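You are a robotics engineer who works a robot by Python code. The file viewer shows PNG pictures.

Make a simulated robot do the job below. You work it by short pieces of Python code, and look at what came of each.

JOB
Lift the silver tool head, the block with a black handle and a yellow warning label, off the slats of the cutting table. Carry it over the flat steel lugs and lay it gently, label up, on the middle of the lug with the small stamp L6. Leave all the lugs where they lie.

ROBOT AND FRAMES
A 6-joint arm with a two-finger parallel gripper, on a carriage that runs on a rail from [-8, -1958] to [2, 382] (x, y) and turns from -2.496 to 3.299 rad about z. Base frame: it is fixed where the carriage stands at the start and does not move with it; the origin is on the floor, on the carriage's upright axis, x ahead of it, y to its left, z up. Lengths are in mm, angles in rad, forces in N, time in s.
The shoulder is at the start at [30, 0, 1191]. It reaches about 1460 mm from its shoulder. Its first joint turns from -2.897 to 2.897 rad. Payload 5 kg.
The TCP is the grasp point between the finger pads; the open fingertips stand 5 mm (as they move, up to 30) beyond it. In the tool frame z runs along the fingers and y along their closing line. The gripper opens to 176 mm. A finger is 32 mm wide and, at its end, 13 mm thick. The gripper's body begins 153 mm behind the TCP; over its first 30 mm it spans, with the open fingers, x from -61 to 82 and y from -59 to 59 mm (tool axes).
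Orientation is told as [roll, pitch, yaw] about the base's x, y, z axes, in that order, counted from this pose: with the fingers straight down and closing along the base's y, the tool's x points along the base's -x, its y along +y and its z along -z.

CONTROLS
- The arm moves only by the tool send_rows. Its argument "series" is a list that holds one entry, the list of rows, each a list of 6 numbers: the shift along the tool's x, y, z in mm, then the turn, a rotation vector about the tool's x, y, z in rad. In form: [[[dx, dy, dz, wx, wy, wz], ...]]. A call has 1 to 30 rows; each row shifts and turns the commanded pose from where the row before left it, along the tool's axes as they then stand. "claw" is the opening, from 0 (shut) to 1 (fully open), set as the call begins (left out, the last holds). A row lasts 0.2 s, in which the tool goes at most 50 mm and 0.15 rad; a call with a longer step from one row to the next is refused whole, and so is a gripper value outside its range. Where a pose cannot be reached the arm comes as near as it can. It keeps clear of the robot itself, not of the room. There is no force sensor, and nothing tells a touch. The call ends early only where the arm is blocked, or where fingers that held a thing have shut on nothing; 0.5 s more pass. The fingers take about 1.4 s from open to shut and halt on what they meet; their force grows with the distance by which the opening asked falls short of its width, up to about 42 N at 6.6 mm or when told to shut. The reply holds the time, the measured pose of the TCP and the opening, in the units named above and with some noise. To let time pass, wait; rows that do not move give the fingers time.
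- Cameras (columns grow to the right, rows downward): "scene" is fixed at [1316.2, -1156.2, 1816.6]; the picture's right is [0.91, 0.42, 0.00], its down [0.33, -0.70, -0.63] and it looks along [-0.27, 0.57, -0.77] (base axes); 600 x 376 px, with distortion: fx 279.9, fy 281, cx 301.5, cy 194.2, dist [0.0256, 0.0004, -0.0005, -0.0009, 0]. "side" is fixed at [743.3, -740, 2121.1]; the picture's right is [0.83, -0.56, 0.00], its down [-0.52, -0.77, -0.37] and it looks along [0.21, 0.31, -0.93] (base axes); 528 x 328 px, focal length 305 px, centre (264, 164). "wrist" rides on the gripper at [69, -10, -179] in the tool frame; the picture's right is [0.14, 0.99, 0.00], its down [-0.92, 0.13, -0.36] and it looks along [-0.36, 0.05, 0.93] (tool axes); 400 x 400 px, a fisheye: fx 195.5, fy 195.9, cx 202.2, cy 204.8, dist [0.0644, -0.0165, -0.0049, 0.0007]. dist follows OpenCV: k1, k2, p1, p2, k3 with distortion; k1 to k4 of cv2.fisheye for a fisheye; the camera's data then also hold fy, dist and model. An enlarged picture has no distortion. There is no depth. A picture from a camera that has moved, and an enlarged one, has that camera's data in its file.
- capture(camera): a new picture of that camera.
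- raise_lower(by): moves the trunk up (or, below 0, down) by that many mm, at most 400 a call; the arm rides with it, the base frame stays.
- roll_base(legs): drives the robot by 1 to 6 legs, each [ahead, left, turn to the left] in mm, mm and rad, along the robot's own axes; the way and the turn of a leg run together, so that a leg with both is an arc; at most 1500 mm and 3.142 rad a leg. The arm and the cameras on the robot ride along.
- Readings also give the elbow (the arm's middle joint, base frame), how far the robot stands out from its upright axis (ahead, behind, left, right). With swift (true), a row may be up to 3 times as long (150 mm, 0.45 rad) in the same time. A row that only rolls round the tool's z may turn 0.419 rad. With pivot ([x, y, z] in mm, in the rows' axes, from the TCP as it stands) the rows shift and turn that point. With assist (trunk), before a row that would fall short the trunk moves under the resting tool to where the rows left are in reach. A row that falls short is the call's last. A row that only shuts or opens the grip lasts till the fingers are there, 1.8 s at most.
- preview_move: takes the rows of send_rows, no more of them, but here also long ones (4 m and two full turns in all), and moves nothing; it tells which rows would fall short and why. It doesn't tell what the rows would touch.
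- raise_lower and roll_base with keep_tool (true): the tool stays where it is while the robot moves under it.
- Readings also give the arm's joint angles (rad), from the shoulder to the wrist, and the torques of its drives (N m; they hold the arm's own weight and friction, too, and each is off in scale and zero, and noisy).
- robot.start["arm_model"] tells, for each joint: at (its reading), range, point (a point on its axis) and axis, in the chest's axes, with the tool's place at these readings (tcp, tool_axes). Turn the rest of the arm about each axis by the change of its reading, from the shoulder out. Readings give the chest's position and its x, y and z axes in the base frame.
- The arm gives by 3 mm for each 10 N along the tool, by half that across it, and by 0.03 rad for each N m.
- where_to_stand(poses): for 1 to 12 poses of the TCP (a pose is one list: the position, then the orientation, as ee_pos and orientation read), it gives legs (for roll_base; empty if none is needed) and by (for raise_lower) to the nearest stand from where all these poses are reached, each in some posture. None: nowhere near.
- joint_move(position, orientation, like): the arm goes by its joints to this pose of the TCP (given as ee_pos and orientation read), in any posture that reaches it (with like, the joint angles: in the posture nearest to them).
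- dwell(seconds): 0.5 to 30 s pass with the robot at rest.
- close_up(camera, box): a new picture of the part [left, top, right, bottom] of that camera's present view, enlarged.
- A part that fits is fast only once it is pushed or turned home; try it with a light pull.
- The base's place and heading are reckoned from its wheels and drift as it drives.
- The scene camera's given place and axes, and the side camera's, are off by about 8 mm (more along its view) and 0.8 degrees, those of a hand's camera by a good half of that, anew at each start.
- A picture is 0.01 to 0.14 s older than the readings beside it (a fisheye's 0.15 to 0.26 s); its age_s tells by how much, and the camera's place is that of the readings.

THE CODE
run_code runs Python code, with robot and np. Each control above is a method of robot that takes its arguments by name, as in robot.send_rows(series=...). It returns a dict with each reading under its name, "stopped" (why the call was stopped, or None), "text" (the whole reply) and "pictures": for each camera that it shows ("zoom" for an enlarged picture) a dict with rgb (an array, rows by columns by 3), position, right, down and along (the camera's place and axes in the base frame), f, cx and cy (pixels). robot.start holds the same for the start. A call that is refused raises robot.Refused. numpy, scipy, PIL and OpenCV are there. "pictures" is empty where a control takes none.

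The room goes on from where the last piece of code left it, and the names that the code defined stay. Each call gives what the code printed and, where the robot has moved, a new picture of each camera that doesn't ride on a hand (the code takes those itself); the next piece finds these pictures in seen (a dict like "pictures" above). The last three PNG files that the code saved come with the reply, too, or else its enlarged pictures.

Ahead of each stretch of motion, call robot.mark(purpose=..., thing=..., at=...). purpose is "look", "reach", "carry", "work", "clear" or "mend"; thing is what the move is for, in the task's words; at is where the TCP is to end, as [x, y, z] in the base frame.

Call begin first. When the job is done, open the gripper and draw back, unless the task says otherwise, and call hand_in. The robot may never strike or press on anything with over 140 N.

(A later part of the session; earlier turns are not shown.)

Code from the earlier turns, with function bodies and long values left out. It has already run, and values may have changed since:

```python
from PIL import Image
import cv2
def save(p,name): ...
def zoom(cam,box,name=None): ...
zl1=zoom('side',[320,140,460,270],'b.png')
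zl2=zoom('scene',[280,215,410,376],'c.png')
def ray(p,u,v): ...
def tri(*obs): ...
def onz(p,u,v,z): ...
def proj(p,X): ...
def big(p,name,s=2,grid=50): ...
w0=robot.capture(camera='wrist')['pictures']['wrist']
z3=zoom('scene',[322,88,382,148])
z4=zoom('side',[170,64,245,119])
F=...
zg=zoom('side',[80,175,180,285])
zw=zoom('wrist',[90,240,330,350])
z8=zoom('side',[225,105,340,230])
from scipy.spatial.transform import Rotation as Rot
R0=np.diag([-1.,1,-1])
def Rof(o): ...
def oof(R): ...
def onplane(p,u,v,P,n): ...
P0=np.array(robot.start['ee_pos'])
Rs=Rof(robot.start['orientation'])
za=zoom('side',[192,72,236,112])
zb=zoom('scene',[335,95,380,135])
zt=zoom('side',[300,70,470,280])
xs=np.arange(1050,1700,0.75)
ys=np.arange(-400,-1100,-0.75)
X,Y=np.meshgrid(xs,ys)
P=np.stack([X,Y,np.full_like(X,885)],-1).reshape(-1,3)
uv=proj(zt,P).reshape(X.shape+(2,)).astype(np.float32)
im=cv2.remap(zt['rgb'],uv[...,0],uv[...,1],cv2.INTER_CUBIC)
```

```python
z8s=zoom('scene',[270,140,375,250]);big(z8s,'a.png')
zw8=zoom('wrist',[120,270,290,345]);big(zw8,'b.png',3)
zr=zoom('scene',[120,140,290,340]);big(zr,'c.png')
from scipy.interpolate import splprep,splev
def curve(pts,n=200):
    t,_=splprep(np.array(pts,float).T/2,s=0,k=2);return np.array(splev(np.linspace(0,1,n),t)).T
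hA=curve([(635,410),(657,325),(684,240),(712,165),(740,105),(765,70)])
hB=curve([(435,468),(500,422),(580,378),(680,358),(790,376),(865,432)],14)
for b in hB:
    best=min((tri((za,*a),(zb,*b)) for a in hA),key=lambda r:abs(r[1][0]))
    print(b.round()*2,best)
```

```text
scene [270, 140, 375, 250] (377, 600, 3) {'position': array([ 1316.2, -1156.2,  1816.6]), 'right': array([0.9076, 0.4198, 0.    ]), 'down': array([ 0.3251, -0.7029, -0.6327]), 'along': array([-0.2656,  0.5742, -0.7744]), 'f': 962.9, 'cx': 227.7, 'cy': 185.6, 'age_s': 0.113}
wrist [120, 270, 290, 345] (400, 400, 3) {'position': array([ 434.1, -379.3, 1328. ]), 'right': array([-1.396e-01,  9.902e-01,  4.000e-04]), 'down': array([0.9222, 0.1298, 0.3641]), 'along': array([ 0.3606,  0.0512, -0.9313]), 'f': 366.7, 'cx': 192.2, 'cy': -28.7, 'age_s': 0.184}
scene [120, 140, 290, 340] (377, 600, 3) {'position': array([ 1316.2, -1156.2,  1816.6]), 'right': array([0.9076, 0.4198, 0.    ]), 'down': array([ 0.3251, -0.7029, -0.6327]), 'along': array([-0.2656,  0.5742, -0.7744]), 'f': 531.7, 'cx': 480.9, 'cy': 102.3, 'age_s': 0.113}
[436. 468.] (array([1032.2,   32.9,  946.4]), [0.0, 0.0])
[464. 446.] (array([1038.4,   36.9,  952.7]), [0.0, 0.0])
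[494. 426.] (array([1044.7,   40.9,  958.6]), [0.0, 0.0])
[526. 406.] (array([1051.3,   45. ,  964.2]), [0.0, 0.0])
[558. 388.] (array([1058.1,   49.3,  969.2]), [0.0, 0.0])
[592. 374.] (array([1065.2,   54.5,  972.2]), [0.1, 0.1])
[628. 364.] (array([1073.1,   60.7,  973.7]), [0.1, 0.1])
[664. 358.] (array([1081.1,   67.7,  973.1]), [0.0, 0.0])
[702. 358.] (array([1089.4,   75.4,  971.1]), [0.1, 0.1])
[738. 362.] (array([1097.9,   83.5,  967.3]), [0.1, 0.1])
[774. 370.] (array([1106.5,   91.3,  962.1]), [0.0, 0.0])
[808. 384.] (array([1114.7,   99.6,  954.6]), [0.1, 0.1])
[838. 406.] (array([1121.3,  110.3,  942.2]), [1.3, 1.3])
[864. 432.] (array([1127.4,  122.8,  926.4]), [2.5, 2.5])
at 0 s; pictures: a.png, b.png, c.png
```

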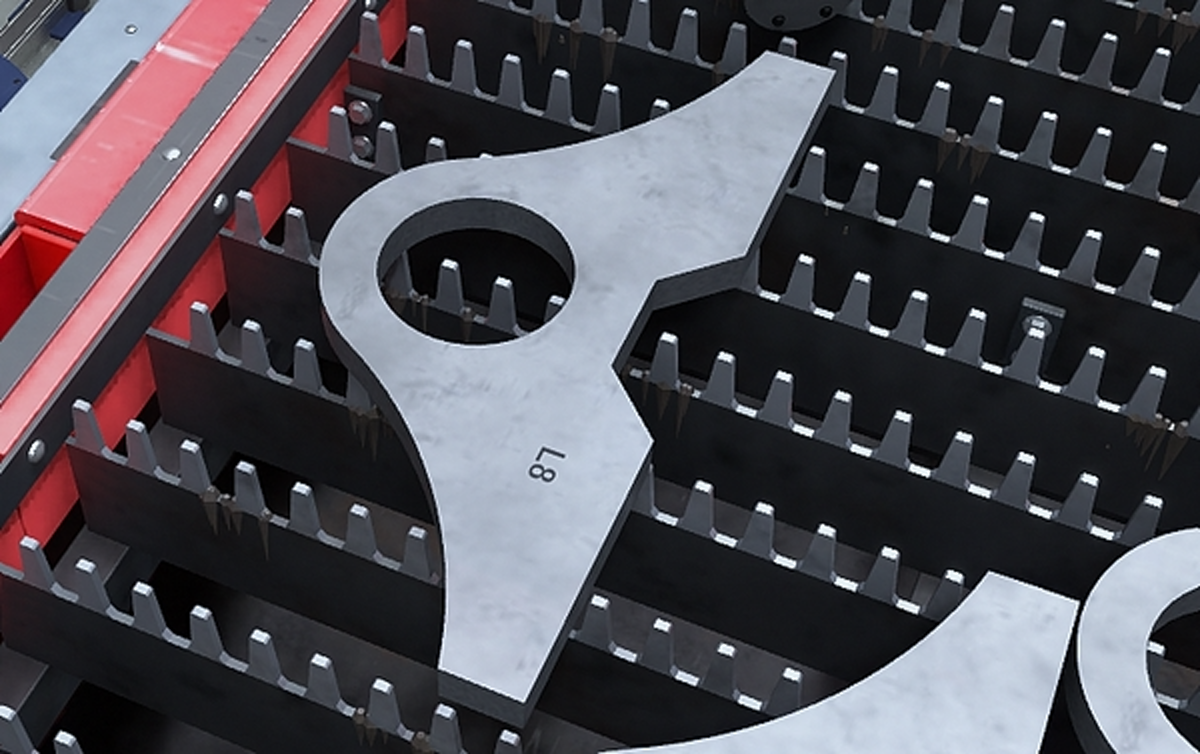

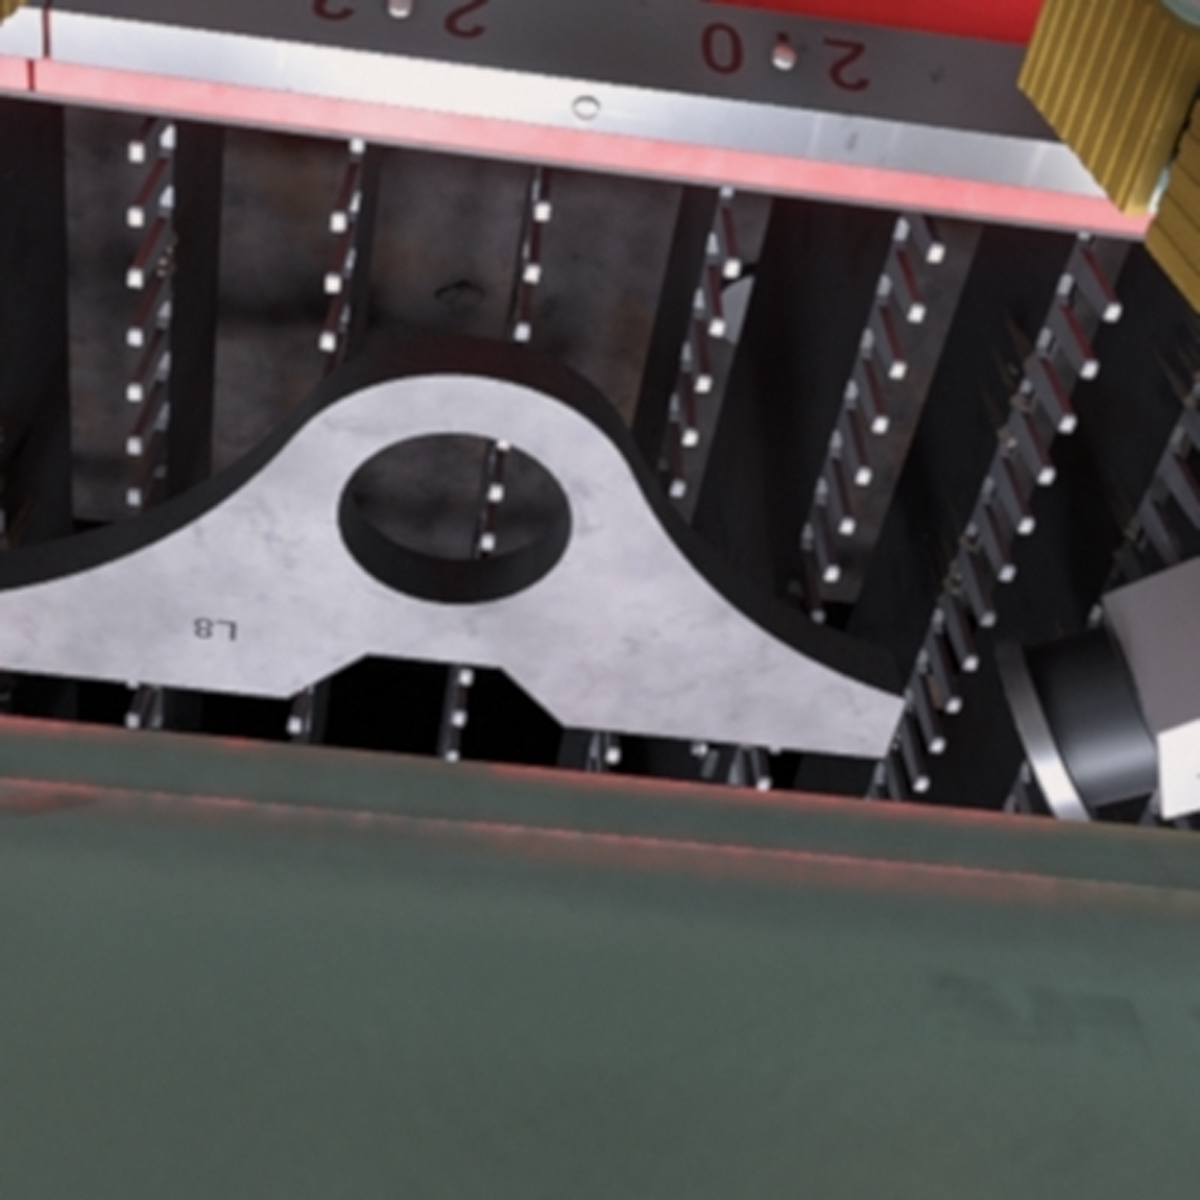

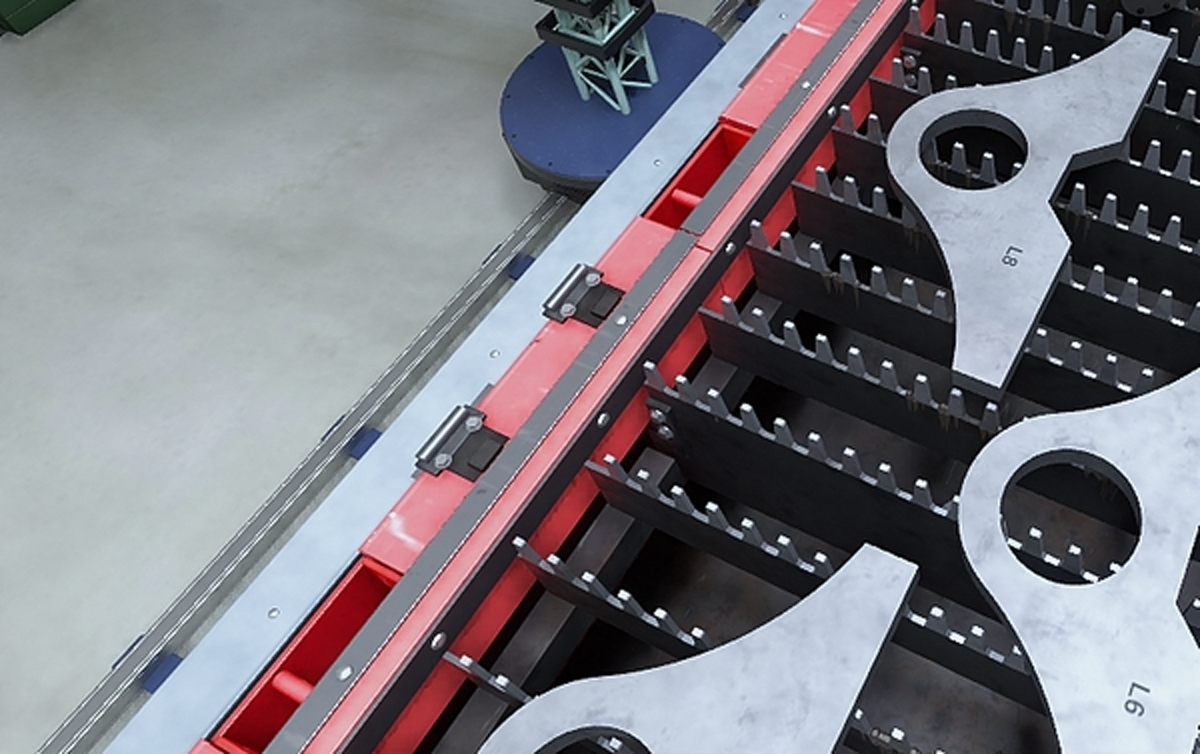

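```python
from scipy.optimize import least_squares
OBS={}
def camname(p):
    if np.linalg.norm(p['position']-np.array([1316.2,-1156.2,1816.6]))<40: return 'scene'
    if np.linalg.norm(p['position']-np.array([743.3,-740,2121.1]))<40: return 'side'
    return 'wrist'
def add(n,p,u,v,s=2): OBS.setdefault(n,[]).append((p,(u+.5)/s,(v+.5)/s))
for n in ['label','b1','b2','b3','b4','cb1','cb2','w1','w2','w3','base_corner','sh2','sh3','sw_far_right','sw_near_left']:
    add(n,z4,*F[n][0]);add(n,z3,*F[n][1])
for n,a,b,c in [('8a',(335,81),(767,52),(904,697)),('8b',(385,54),(835,70),(884,757)),('8c',(511,220),(746,256),(565,726)),('8d',(498,287),(657,282),(502,668)),('8e',(551,359),(612,366),(369,653)),('8f',(628,375),(654,441),(287,697)),('8s',(607,451),(546,466),(215,630)),('8g',(777,572),(524,704),None),('8h',(724,609),(439,669),None),('bolt',(128,537),(172,154),(586,106)),('6a',(832,251),(989,572),None),('6b',(880,221),(1079,601),None)]:
    add(n,z8,*a);add(n,z8s,*b)
    if c: add(n,zw8,*c,s=3)
add('8g',zw,95,431);add('8h',zw,93,403)
add('w2',zw8,1158,734,3)
add('r20',z8,48,467);add('r20',zw8,784,56,3);add('r22',zg,1025,337);add('r22',zw,289,150)
add('rb',zg,718,483);add('rb',zr,657,162);add('rb2',zg,526,110);add('rb2',z8s,130,30)
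for n,a,b in [('6d',(237,139),(346,150)),('6e',(270,177),(331,199)),('6f',(310,183),(354,244)),('6s',(305,225),(306,260))]:
    add(n,zl1,*a,s=1);add(n,zl2,*b,s=1)
CAL={'scene':np.zeros(6),'side':np.zeros(6),'wrist':np.zeros(6)}
def fix(p,c=None):
    c=CAL[camname(p)] if c is None else c
    B=np.array([p['right'],p['down'],p['along']]).T
    B2=B@Rot.from_rotvec(c[3:]/1000).as_matrix()
    q=dict(p);q.update(position=p['position']+B@c[:3],right=B2[:,0],down=B2[:,1],along=B2[:,2]);return q
def BA(verbose=True):
    names=[n for n in OBS if len(OBS[n])>1]
    X0=np.array([tri(*OBS[n])[0] for n in names])
    cams=['scene','side','wrist']
    def res(x):
        C={c:x[6*i:6*i+6] for i,c in enumerate(cams)};X=x[18:].reshape(-1,3);r=[];cache={}
        for n,P in zip(names,X):
            for p,u,v in OBS[n]:
                if id(p) not in cache: cache[id(p)]=fix(p,C[camname(p)])
                r+=list((proj(cache[id(p)],P)-[u,v])/0.7)
        for c in cams:
            k=.6 if c=='wrist' else 1
            r+=list(C[c]/(k*np.array([5,5,8,8,8,8])))
        for g in '86':
            zz=np.array([P[2] for n,P in zip(names,X) if n[0]==g]);r+=list((zz-zz.mean())/.3)
        return np.array(r)
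    s=least_squares(res,np.r_[np.zeros(18),X0.ravel()],loss='soft_l1')
    for i,c in enumerate(cams): CAL[c]=s.x[6*i:6*i+6]
    PT=dict(zip(names,s.x[18:].reshape(-1,3)))
    sd=np.sqrt(np.diag(np.linalg.inv(s.jac.T@s.jac)))
    if verbose:
        print({c:CAL[c].round(1) for c in cams},'rms',np.sqrt(np.mean(s.fun**2)))
        for i,n in enumerate(names): print(n,PT[n].round(1),sd[18+3*i:21+3*i].round(1),[np.linalg.norm(proj(fix(p),PT[n])-[u,v]).round(1) for p,u,v in OBS[n]])
    return PT
PT=BA()
```

```text
{'scene': array([-1.4, -3.1, -1.1, -0.8,  3.5,  9.9]), 'side': array([ 1. , -4.8, -1.7,  5.4, -3.1, -2. ]), 'wrist': array([-1.1, -0.8,  3.9,  4.3, -0.4, -0.8])} rms 0.36322586998366874
label [996.  132.5 952.3] [5.6 6.6 7.2] [np.float64(0.3), np.float64(0.3)]
b1 [961.9 102.5 950.4] [5.4 6.3 7.2] [np.float64(0.1), np.float64(0.1)]
b2 [962.   75.  948.2] [5.4 6.1 7.2] [np.float64(0.1), np.float64(0.1)]
b3 [1031.2  102.3  950.3] [5.7 6.3 7.1] [np.float64(0.1), np.float64(0.1)]
b4 [1031.    74.7  948. ] [5.6 6.1 7.1] [np.float64(0.1), np.float64(0.1)]
cb1 [1049.7  182.3  929.8] [5.9 7.  7.3] [np.float64(0.1), np.float64(0.2)]
cb2 [1049.4  135.   926. ] [5.9 6.6 7.3] [np.float64(0.1), np.float64(0.1)]
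w1 [968.3  67.6 931.4] [5.4 6.1 7.3] [np.float64(0.4), np.float64(0.4)]
w2 [1015.7   21.2  926.8] [5.5 5.7 7. ] [np.float64(0.1), np.float64(0.2), np.float64(0.1)]
w3 [1078.7   45.4  928.2] [5.8 6.  7.2] [np.float64(0.7), np.float64(0.7)]
base_corner [913.3  79.1 845.2] [5.5 6.5 8. ] [np.float64(0.7), np.float64(0.7)]
sh2 [947.8 197.1 954.6] [5.5 7.1 7.3] [np.float64(0.2), np.float64(0.2)]
sh3 [925.   69.7 941.2] [5.3 6.1 7.3] [np.float64(0.1), np.float64(0.1)]
sw_far_right [1025.3  243.1  939.8] [5.9 7.5 7.4] [np.float64(0.1), np.float64(0.1)]
sw_near_left [898.6 203.6 935.4] [5.4 7.2 7.5] [np.float64(0.3), np.float64(0.4)]
8a [1079.6  -89.4  877.2] [5.8 5.3 7.1] [np.float64(0.6), np.float64(0.2), np.float64(0.9)]
8b [1131.7  -89.6  877.3] [6.  5.4 7.1] [np.float64(0.5), np.float64(0.7), np.float64(0.3)]
8c [1131.3 -288.3  877.3] [5.8 4.4 7.1] [np.float64(0.3), np.float64(0.3), np.float64(0.3)]
8d [1085.7 -333.3  877.3] [5.6 4.2 7.1] [np.float64(0.2), np.float64(0.2), np.float64(0.4)]
8e [1084.6 -411.6  877.2] [5.5 3.9 7.1] [np.float64(0.2), np.float64(0.3), np.float64(0.1)]
8f [1129.6 -457.6  877.3] [5.7 3.9 7.1] [np.float64(0.6), np.float64(0.4), np.float64(0.1)]
8s [1076.5 -501.5  877.3] [5.5 3.7 7.1] [np.float64(0.3), np.float64(0.0), np.float64(0.4)]
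8g [1127.9 -657.1  877.3] [5.7 3.7 7.1] [np.float64(0.3), np.float64(0.2), np.float64(0.1)]
8h [1075.5 -656.4  877.2] [5.5 3.6 7.1] [np.float64(0.3), np.float64(0.4), np.float64(0.7)]
bolt [ 717.9 -335.2  848.3] [4.6 3.8 7.4] [np.float64(0.3), np.float64(0.4), np.float64(0.2)]
6a [1340.5 -467.1  878.1] [6.7 4.5 7.2] [np.float64(0.5), np.float64(0.4)]
6b [1392.7 -466.7  878.2] [7.  4.6 7.2] [np.float64(0.6), np.float64(0.5)]
r20 [ 691.4 -235.5  818.5] [4.8 4.3 8.1] [np.float64(0.2), np.float64(0.2)]
r22 [ 689.5 -434.5  821.6] [4.6 3.6 7.7] [np.float64(0.1), np.float64(0.1)]
rb [ 403.9 -330.8  547.1] [ 5.9  5.2 12.4] [np.float64(0.1), np.float64(0.2)]
rb2 [408.2  56.4 547.3] [ 6.2  7.9 12.4] [np.float64(0.1), np.float64(0.1)]
6d [1351.1 -711.5  878.1] [6.7 4.3 7.2] [np.float64(0.2), np.float64(0.2)]
6e [1352.  -789.7  878.2] [6.8 4.4 7.2] [np.float64(0.2), np.float64(0.2)]
6f [1398.2 -834.2  878.2] [7.1 4.6 7.2] [np.float64(0.7), np.float64(0.5)]
6s [1345.  -879.7  878.1] [6.8 4.6 7.2] [np.float64(0.4), np.float64(0.3)]
at 0 s; pictures: none, as the robot has not moved
```

```python
from scipy.spatial.transform import Slerp
def rows_from(poses,P,R):
    rows=[]
    for Pn,Rn in poses:
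        rows.append([float(v) for v in np.r_[R.T@(Pn-P),Rot.from_matrix(R.T@Rn).as_rotvec()]]);P,R=Pn,Rn
    return rows
def ease(n):
    t=np.arange(1,n+1)/n;return t*t*(3-2*t)
def bez(C,s):
    C=[np.array(c,float) for c in C]
    while len(C)>1: C=[a*(1-s)+b*s for a,b in zip(C[:-1],C[1:])]
    return C[0]
def path(P,R,Pn,Rn,n,via=()):
    sl=Slerp([0,1],Rot.from_matrix([R,Rn]))
    return rows_from([(bez([P,*via,Pn],s),sl(min(s,1)).as_matrix()) for s in ease(n)],P,R)
def show(r): print(r['text'],'\nstopped:',r['stopped'])
Rz=lambda a:Rot.from_euler('z',a).as_matrix()
Rx=lambda a:Rot.from_euler('x',a).as_matrix()
Ry=lambda a:Rot.from_euler('y',a).as_matrix()
LEAN=.5
Rrel=Rx(-LEAN)@Rz(-np.pi/2)@R0
H=Rz(-.004)@Rx(.083);HO=PT['base_corner']
Rg=H@Rrel;Pg=HO+H@np.array([62.4,33.2,77.8])
Ppre=Pg-100*Rg[:,2]
print(Rg.round(3),Pg,Ppre,oof(Rg))
rows=path(P0,Rs,Ppre,Rg,24,via=[Ppre-130*Rg[:,2]+[-60,-60,0]])
print(np.linalg.norm(np.array(rows)[:,:3],axis=1).max(),np.linalg.norm(np.array(rows)[:,3:],axis=1).max())
print(robot.preview_move(series=[rows])['text'])
Rp=Rz(np.pi/2)@Rrel
print(oof(Rp))
print(robot.where_to_stand(poses=[[1290,-751,958,*map(float,oof(Rp))],[1290,-751,1010,*map(float,oof(Rp))]])['text'])
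```

```text
[[ 0.004  1.    -0.002]
 [ 0.914 -0.004 -0.405]
 [-0.405 -0.    -0.914]] [975.79536773 105.50302382 925.51002875] [ 975.95737504  146.00463535 1016.94083984] [ 0.         -0.417      -1.57479633]
55.12907553406564 0.10090616357259402
every row is in reach
[-1.21303521e-16 -5.00000000e-01  3.09738740e-17]
legs: None
by: None
at 0 s; pictures: scene, side
```

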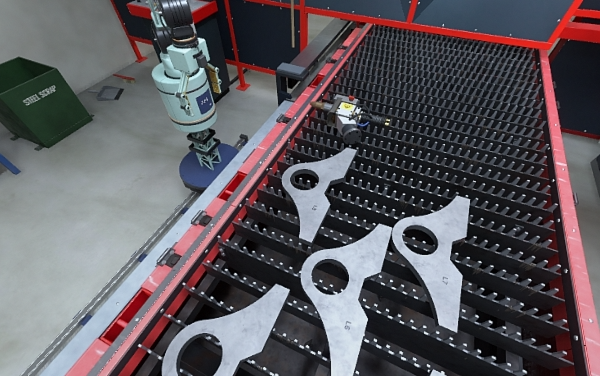

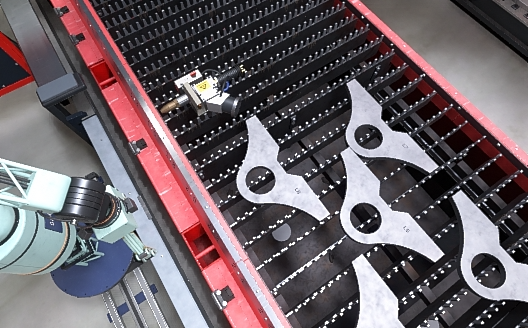

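```python
for lean in(.42,.5,.56):
    R=Ry(-lean)@R0
    for x in(1260,1280,1295,1310):
        rr=rows_from([(np.array([1000,0,1050.]),R),(np.array([x,0,1020.]),R),(np.array([x,0,955.]),R)],P0,Rs)
        t=robot.preview_move(series=[rr])['text']
        w=robot.where_to_stand(poses=[[x,-751,958,0,-lean,0]])['text']
        print(lean,x,t.replace('\n',' | '),'##',w.replace('\n',' '))
```

```text
0.42 1260 every row is in reach ## legs: None by: None
0.42 1280 every row is in reach ## legs: None by: None
0.42 1295 would fall short: row 2, 3 (row 2: the arm is stretched; short by 14.0 mm and 0.0 rad; no clear posture reaches the last pose from here; it does with the tool turned by [0.0, -0.524, 0.0] rad about the base axes; with assist the robot looks for a place from which the rows are in reach) ## legs: None by: None
0.42 1310 would fall short: row 2, 3 (row 2: the arm is stretched; short by 30.0 mm and 0.0 rad; no clear posture reaches the last pose from here; it does with the tool turned by [0.0, -0.524, 0.0] rad about the base axes; with assist the robot looks for a place from which the rows are in reach) ## legs: None by: None
0.5 1260 every row is in reach ## legs: None by: None
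0.5 1280 every row is in reach ## legs: None by: None
0.5 1295 every row is in reach ## legs: None by: None
0.5 1310 would fall short: row 2 (row 2: the arm is stretched; short by 4.0 mm and 0.0 rad; another posture of the arm reaches the last pose; with assist the robot looks for a place from which the rows are in reach) ## legs: None by: None
0.56 1260 every row is in reach ## legs: [[-2.5, -604.0, 0.0]] by: 0.0
0.56 1280 every row is in reach ## legs: None by: None
0.56 1295 every row is in reach ## legs: None by: None
0.56 1310 every row is in reach ## legs: None by: None
at 0 s; pictures: scene, side
```

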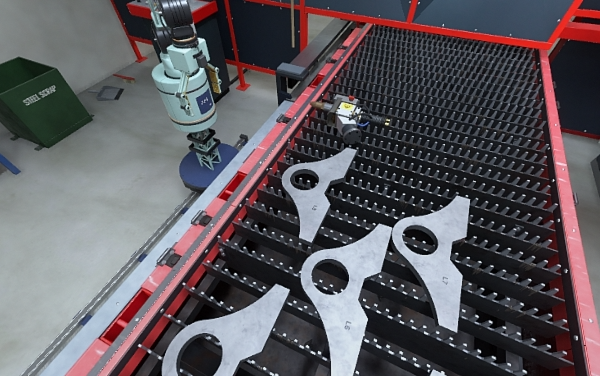

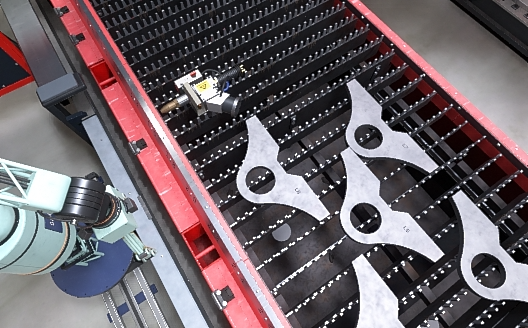

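```python
LEAN=.54
Rrel=Rx(-LEAN)@Rz(-np.pi/2)@R0
Rg=H@Rrel;Pg=HO+H@np.array([62.4,33.5,78]);Ppre=Pg-90*Rg[:,2]
rows=path(P0,Rs,Ppre,Rg,28,via=[Ppre-130*Rg[:,2]+[-60,-60,0]])
print(np.linalg.norm(np.array(rows)[:,:3],axis=1).max(),Ppre,oof(Rg))
robot.mark(purpose='reach',thing='silver tool head',at=[float(v) for v in Pg])
r=robot.send_rows(series=[rows],claw=148/176);show(r)
w1=robot.capture(camera='wrist')['pictures']['wrist']
wz1=zoom('wrist',[80,110,340,350]);big(wz1,'a.png',3)
s1=zoom('side',[150,35,255,125]);big(s1,'b.png')
c1=zoom('scene',[310,60,395,150]);big(c1,'c.png')
```

```text
47.506186314302674 [ 975.95534971  145.49830617 1006.49843935] [ 0.         -0.457      -1.57479633]
time_s: 6.1
ee_pos: [975.4, 143.4, 1006.6]
orientation: [-0.004, -0.458, -1.572]
opening: 148.0
joint angles: [-0.298, 0.986, 0.0, 1.133, -0.468, 1.21, 2.08]
joint torques: [4.19, -99.46, -2.12, -13.12, -1.32, 1.33, -0.54]
elbow: [570.8, 167.9, 1510.7]
joints allow a turn about the tool's z of: [0.873, -5.061]
trunk travel left (down, up): [-158.0, 192.0]
robot x, y, heading: [0.3, -1.2, -0.005]
stands out: [1082.0, 247.0, 612.0, 2189.0]
chest position: [0.4, 1.2, 1191.0]
chest axes: [[1.0, 0.0, -0.0001], [0.0, 1.0, 0.0], [0.0001, 0.0, 1.0]] 
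stopped: None
wrist [80, 110, 340, 350] (400, 400, 3) {'position': array([ 967.8,  285.5, 1136.2]), 'right': array([ 0.9907,  0.1207, -0.064 ]), 'down': array([ 0.1286, -0.6673,  0.7335]), 'along': array([ 0.0459, -0.735 , -0.6766]), 'f': 210.9, 'cx': 182.7, 'cy': 150.4, 'age_s': 0.178}
side [150, 35, 255, 125] (328, 528, 3) {'position': array([ 743.3, -740. , 2121.1]), 'right': array([ 0.8261, -0.5636,  0.    ]), 'down': array([-0.5236, -0.7674, -0.3701]), 'along': array([ 0.2086,  0.3058, -0.929 ]), 'f': 1110.9, 'cx': 488.1, 'cy': 470.1, 'age_s': 0.105}
scene [310, 60, 395, 150] (377, 600, 3) {'position': array([ 1316.2, -1156.2,  1816.6]), 'right': array([0.9076, 0.4198, 0.    ]), 'down': array([ 0.3251, -0.7029, -0.6327]), 'along': array([-0.2656,  0.5742, -0.7744]), 'f': 1185.3, 'cx': 84.5, 'cy': 562.2, 'age_s': 0.106}
at 6 s; pictures: scene, side, a.png, b.png, c.png
```

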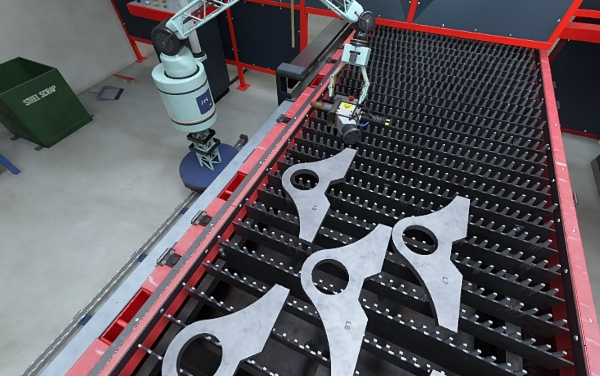

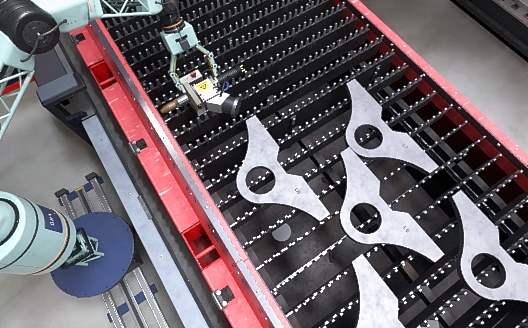

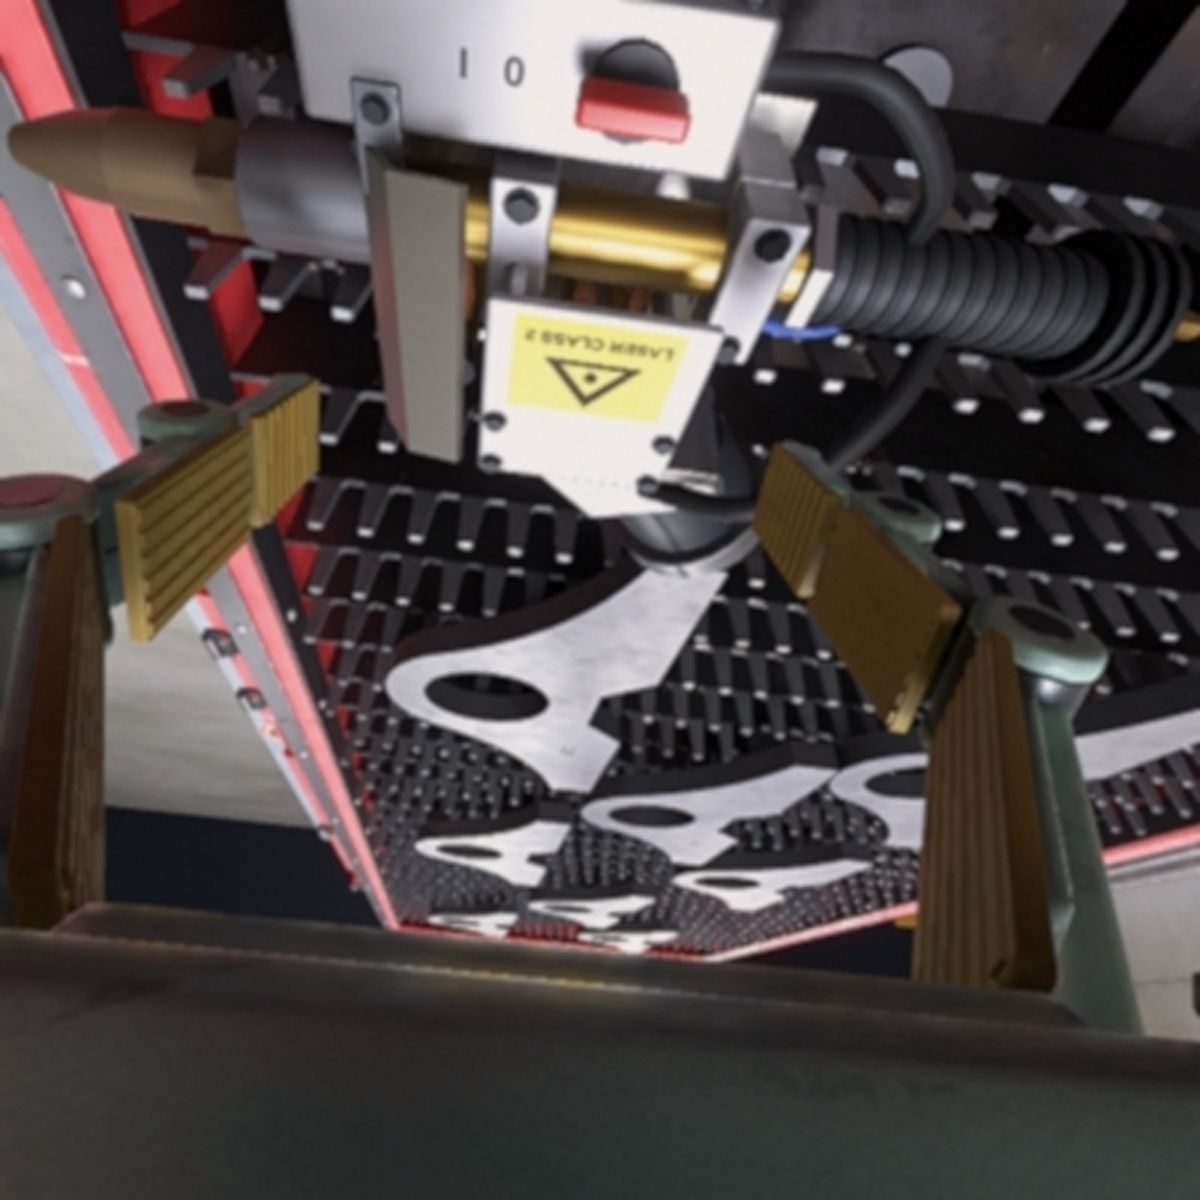

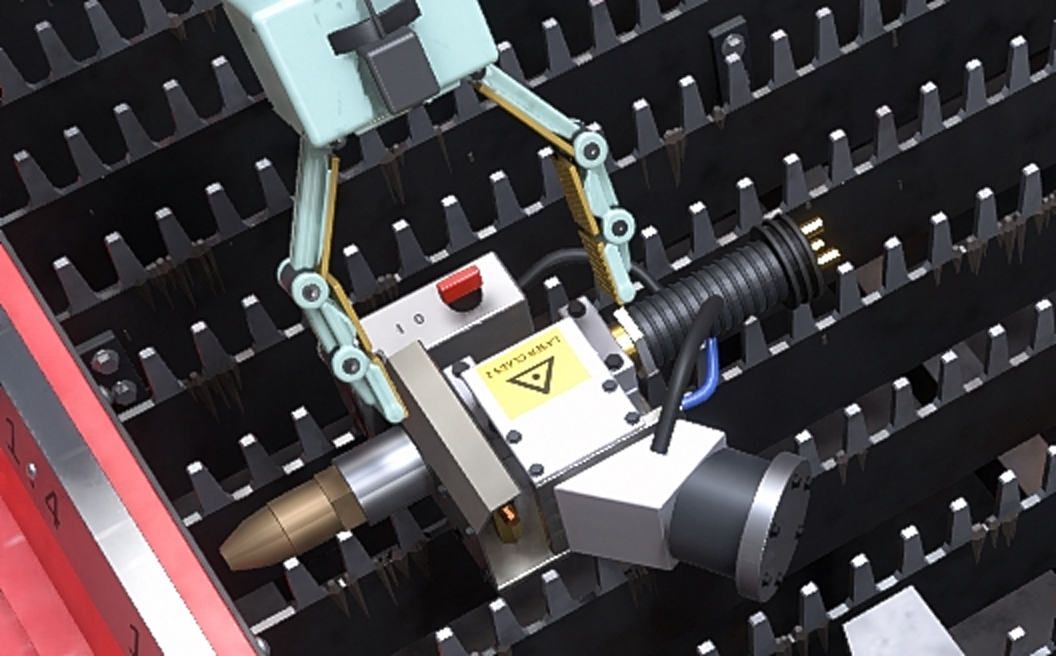

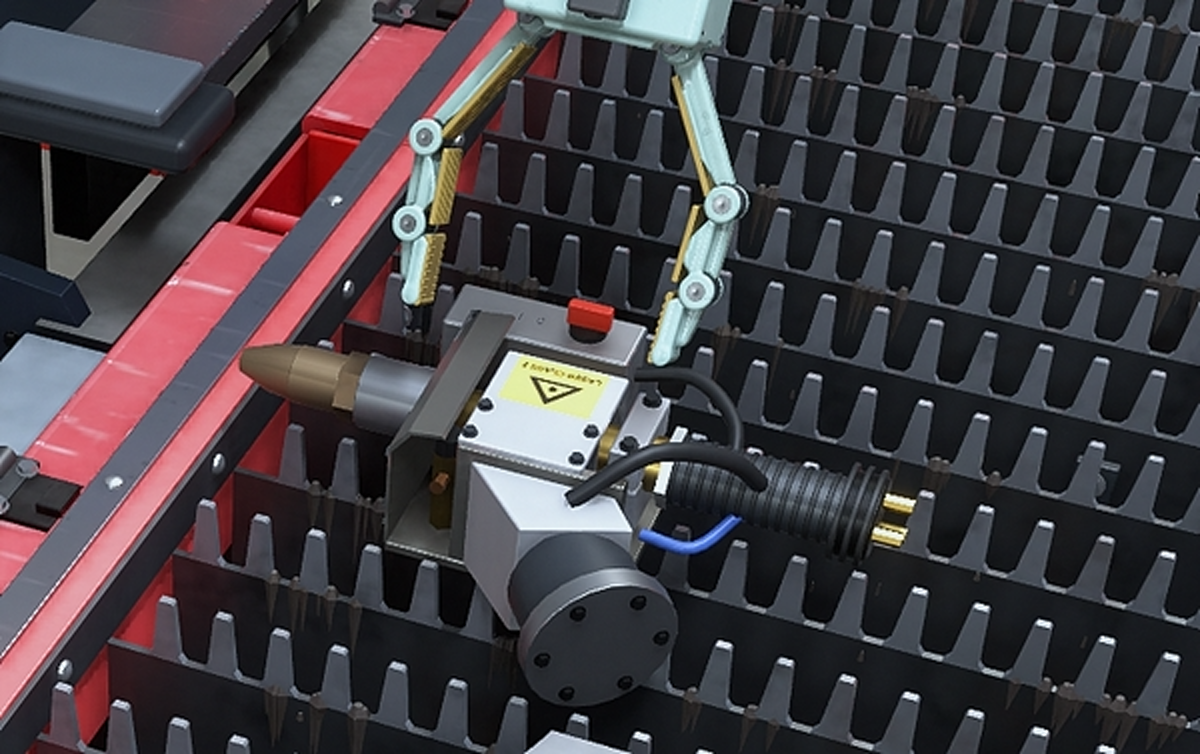

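```python
for n,uv in dict(label=(590,378),b1=(494,420),b2=(491,461),b3=(664,444),b4=(648,486),cb1=(772,245),sh2=(466,185),sw_near_left=(307,115)).items(): add(n,wz1,*uv,3)
add('8g',wz1,583,793,3);add('8h',wz1,548,789,3);add('8f',wz1,619,742,3);add('8c',wz1,661,686,3)
for n,a,b in [('jL1',(310,292),(426,136)),('jL2',(351,366),(408,223)),('jR1',(591,151),(722,203)),('jR2',(619,228),(697,291)),('tL',(398,416),(410,299)),('tR',(626,297),(665,358))]:
    add(n,s1,*a);add(n,c1,*b)
for n,a,b,c in [('cv1',(192,231),(303,135),(491,296)),('cv2',(437,112),(570,199),(723,331)),('cv3',(603,350),(464,405),None),('cv4',(358,480),(186,335),None),('col1',(470,60),(662,240),(809,228)),('col2',(577,212),(592,375),None),('pl1',(637,309),(563,425),None)]:
    add(n,za,*a);add(n,zb,*b)
    if c:add(n,wz1,*c,3)
PT=BA()
P1=np.array(r['ee_pos']);R1=Rof(r['orientation'])
print('tool frame')
for n in PT:
    if n[0] not in '86r': print(n,(R1.T@(PT[n]-P1)).round(1))
wz2=zoom('wrist',[170,150,275,225]);big(wz2,'a.png',3)
s2=zoom('side',[178,88,212,120]);s2['rgb']=(255*(s2['rgb']/255.)**.55).astype(np.uint8);big(s2,'b.png')
c2=zoom('scene',[345,108,370,130]);c2['rgb']=(255*(c2['rgb']/255.)**.7).astype(np.uint8);big(c2,'c.png')
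```

```text
{'scene': array([-1.5, -6.4,  1.4,  0.6,  0.7, 11.9]), 'side': array([ 2. , -1.9, -3.9,  7.5, -8. , -2.4]), 'wrist': array([ 0.4, -3.3,  1. ,  5. ,  0.9, -2.4])} rms 1.213085304020076
label [990.6 136.3 953.6] [1.9 2.5 5. ] [np.float64(0.2), np.float64(0.3), np.float64(0.1)]
b1 [956.6 106.2 951.8] [1.9 2.4 4.9] [np.float64(0.2), np.float64(0.2), np.float64(0.1)]
b2 [956.6  78.6 949.6] [1.8 2.3 4.9] [np.float64(0.1), np.float64(0.1), np.float64(0.1)]
b3 [1026.   105.7  951.8] [1.8 2.4 5. ] [np.float64(0.4), np.float64(0.3), np.float64(0.4)]
b4 [1026.    77.3  950.3] [1.8 2.4 5. ] [np.float64(0.8), np.float64(0.5), np.float64(0.9)]
cb1 [1044.2  186.3  930.9] [2.  2.7 5.1] [np.float64(0.4), np.float64(0.4), np.float64(0.3)]
cb2 [1044.   139.4  926.6] [1.9 2.8 5.3] [np.float64(0.2), np.float64(0.2)]
w1 [962.9  71.4 932.6] [1.8 2.5 5.2] [np.float64(0.4), np.float64(0.4)]
w2 [1010.5   24.3  928.4] [1.7 2.3 5.2] [np.float64(0.4), np.float64(0.2), np.float64(0.5)]
w3 [1073.5   49.1  929. ] [1.8 2.6 5.3] [np.float64(1.0), np.float64(0.8)]
base_corner [907.5  83.1 846.4] [2.  2.8 5.5] [np.float64(0.8), np.float64(0.8)]
sh2 [942.5 202.2 955. ] [2.1 2.7 5. ] [np.float64(0.2), np.float64(0.3), np.float64(0.5)]
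sh3 [919.6  73.4 942.5] [1.9 2.5 5.1] [np.float64(0.1), np.float64(0.1)]
sw_far_right [1019.8  248.4  940. ] [2.2 3.3 5.2] [np.float64(0.5), np.float64(0.5)]
sw_near_left [892.8 207.7 936.8] [2.2 2.8 5. ] [np.float64(0.2), np.float64(0.6), np.float64(0.3)]
8a [1074.3  -87.2  879.4] [1.7 2.3 5.4] [np.float64(0.8), np.float64(0.4), np.float64(1.1)]
8b [1126.3  -87.2  879.6] [1.7 2.3 5.4] [np.float64(0.3), np.float64(0.4), np.float64(0.2)]
8c [1126.3 -286.   879.5] [1.6 1.8 5.4] [np.float64(0.4), np.float64(0.2), np.float64(0.1), np.float64(1.8)]
8d [1080.5 -330.9  879.5] [1.6 1.7 5.4] [np.float64(0.2), np.float64(0.2), np.float64(0.4)]
8e [1079.5 -409.2  879.5] [1.6 1.8 5.4] [np.float64(0.2), np.float64(0.2), np.float64(0.2)]
8f [1124.5 -455.   879.5] [1.7 1.9 5.4] [np.float64(0.8), np.float64(0.3), np.float64(0.2), np.float64(0.3)]
8s [1071.4 -498.9  879.5] [1.8 2.  5.4] [np.float64(0.3), np.float64(0.0), np.float64(0.4)]
8g [1122.8 -654.4  879.5] [2.1 2.6 5.4] [np.float64(0.2), np.float64(0.2), np.float64(0.1), np.float64(1.6)]
8h [1070.4 -653.7  879.5] [2.1 2.5 5.4] [np.float64(0.2), np.float64(0.4), np.float64(0.7), np.float64(0.9)]
bolt [ 712.9 -333.5  851.9] [2.5 1.8 5.6] [np.float64(0.5), np.float64(0.8), np.float64(0.3)]
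6a [1335.1 -464.5  879.6] [2.3 2.6 5.8] [np.float64(0.5), np.float64(0.4)]
6b [1387.2 -464.1  879.6] [2.5 2.7 5.8] [np.float64(0.4), np.float64(0.3)]
r20 [ 685.9 -234.2  822.7] [2.8 2.3 6.5] [np.float64(0.0), np.float64(0.0)]
r22 [ 684.6 -432.8  825. ] [2.8 2.  6.5] [np.float64(0.2), np.float64(0.3)]
rb [ 398.4 -328.9  552.3] [4.9 3.3 8.9] [np.float64(0.1), np.float64(0.3)]
rb2 [401.   60.  550.3] [4.7 4.5 8.1] [np.float64(0.0), np.float64(0.0)]
6d [1345.8 -708.6  879.6] [2.7 3.2 5.8] [np.float64(0.3), np.float64(0.3)]
6e [1346.7 -786.6  879.6] [2.8 3.5 5.8] [np.float64(0.2), np.float64(0.2)]
6f [1392.8 -831.1  879.6] [3.1 3.8 5.8] [np.float64(0.7), np.float64(0.5)]
6s [1339.7 -876.5  879.6] [3.  3.9 5.8] [np.float64(0.3), np.float64(0.2)]
jL1 [ 884.9  163.2 1084.5] [2.3 3.2 4.8] [np.float64(0.4), np.float64(0.4)]
jL2 [ 885.7  139.8 1040.3] [2.2 3.1 4.9] [np.float64(0.1), np.float64(0.1)]
jR1 [1070.3  160.5 1084.4] [2.1 3.2 5. ] [np.float64(0.3), np.float64(0.2)]
jR2 [1068.9  139.4 1038.8] [2.  3.2 5.1] [np.float64(0.5), np.float64(0.4)]
tL [ 896.8  122.8 1001. ] [2.1 3.  5. ] [np.float64(0.2), np.float64(0.2)]
tR [1059.   126.   998.8] [2.3 3.9 5.4] [np.float64(2.4), np.float64(1.0)]
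cv1 [952.6 165.4 954. ] [2.  2.6 4.9] [np.float64(1.0), np.float64(0.7), np.float64(0.5)]
cv2 [1031.9  164.   953.5] [1.9 2.7 5.1] [np.float64(2.3), np.float64(1.9), np.float64(0.6)]
cv3 [1031.4   72.3  945.1] [1.8 2.5 5.1] [np.float64(1.1), np.float64(0.8)]
cv4 [951.7  71.7 946.2] [1.8 2.5 5. ] [np.float64(1.1), np.float64(0.8)]
col1 [1054.4  192.5  929.3] [2.  2.8 5.2] [np.float64(0.9), np.float64(1.1), np.float64(0.6)]
col2 [1053.8  131.   923.9] [1.9 2.7 5.2] [np.float64(1.4), np.float64(0.9)]
pl1 [1054.3   96.   929.6] [1.9 2.8 5.2] [np.float64(12.0), np.float64(1.1)]
tool frame
label [17.1 15.4 50.6]
b1 [ -9.2 -18.5  65.7]
b2 [-32.9 -18.4  79.9]
b3 [-9.5 50.9 65.6]
b4 [-34.3  51.   79.5]
cb1 [72.  68.9 48.6]
cb2 [31.8 68.9 73.2]
w1 [-31.9 -12.   98.3]
w2 [-72.3  35.7 122.6]
w3 [-50.2  98.6 110.8]
base_corner [ 16.7 -67.1 170.7]
sh2 [ 75.5 -32.9  20.5]
sh3 [-34.5 -55.4  88.7]
sw_far_right [123.7  44.3  13.1]
sw_near_left [ 88.5 -82.5  34.6]
bolt [-359.6 -260.5  350.8]
jL1 [-16.8 -90.9 -78.2]
jL2 [-18.2 -89.8 -28.2]
jR1 [-18.9  94.5 -77.8]
jR2 [-17.7  93.4 -27.6]
tL [-16.1 -78.5  14.5]
tR [-12.1  83.6  14.4]
cv1 [ 43.  -22.7  37.5]
cv2 [42.1 56.6 38.2]
cv3 [-36.5  56.4  86.3]
cv4 [-37.6 -23.3  86. ]
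col1 [78.3 79.2 47.2]
col2 [25.5 78.7 79.3]
pl1 [-8.4 79.3 89.6]
wrist [170, 150, 275, 225] (400, 400, 3) {'position': array([ 967.8,  285.5, 1136.2]), 'right': array([ 0.9907,  0.1207, -0.064 ]), 'down': array([ 0.1286, -0.6673,  0.7335]), 'along': array([ 0.0459, -0.735 , -0.6766]), 'f': 707.4, 'cx': 119.9, 'cy': 267.1, 'age_s': 0.178}
side [178, 88, 212, 120] (328, 528, 3) {'position': array([ 743.3, -740. , 2121.1]), 'right': array([ 0.8261, -0.5636,  0.    ]), 'down': array([-0.5236, -0.7674, -0.3701]), 'along': array([ 0.2086,  0.3058, -0.929 ]), 'f': 3124.4, 'cx': 971.2, 'cy': 779.0, 'age_s': 0.105}
scene [345, 108, 370, 130] (377, 600, 3) {'position': array([ 1316.2, -1156.2,  1816.6]), 'right': array([0.9076, 0.4198, 0.    ]), 'down': array([ 0.3251, -0.7029, -0.6327]), 'along': array([-0.2656,  0.5742, -0.7744]), 'f': 4383.7, 'cx': -575.2, 'cy': 1357.6, 'age_s': 0.106}
at 6 s; pictures: a.png, b.png, c.png
```

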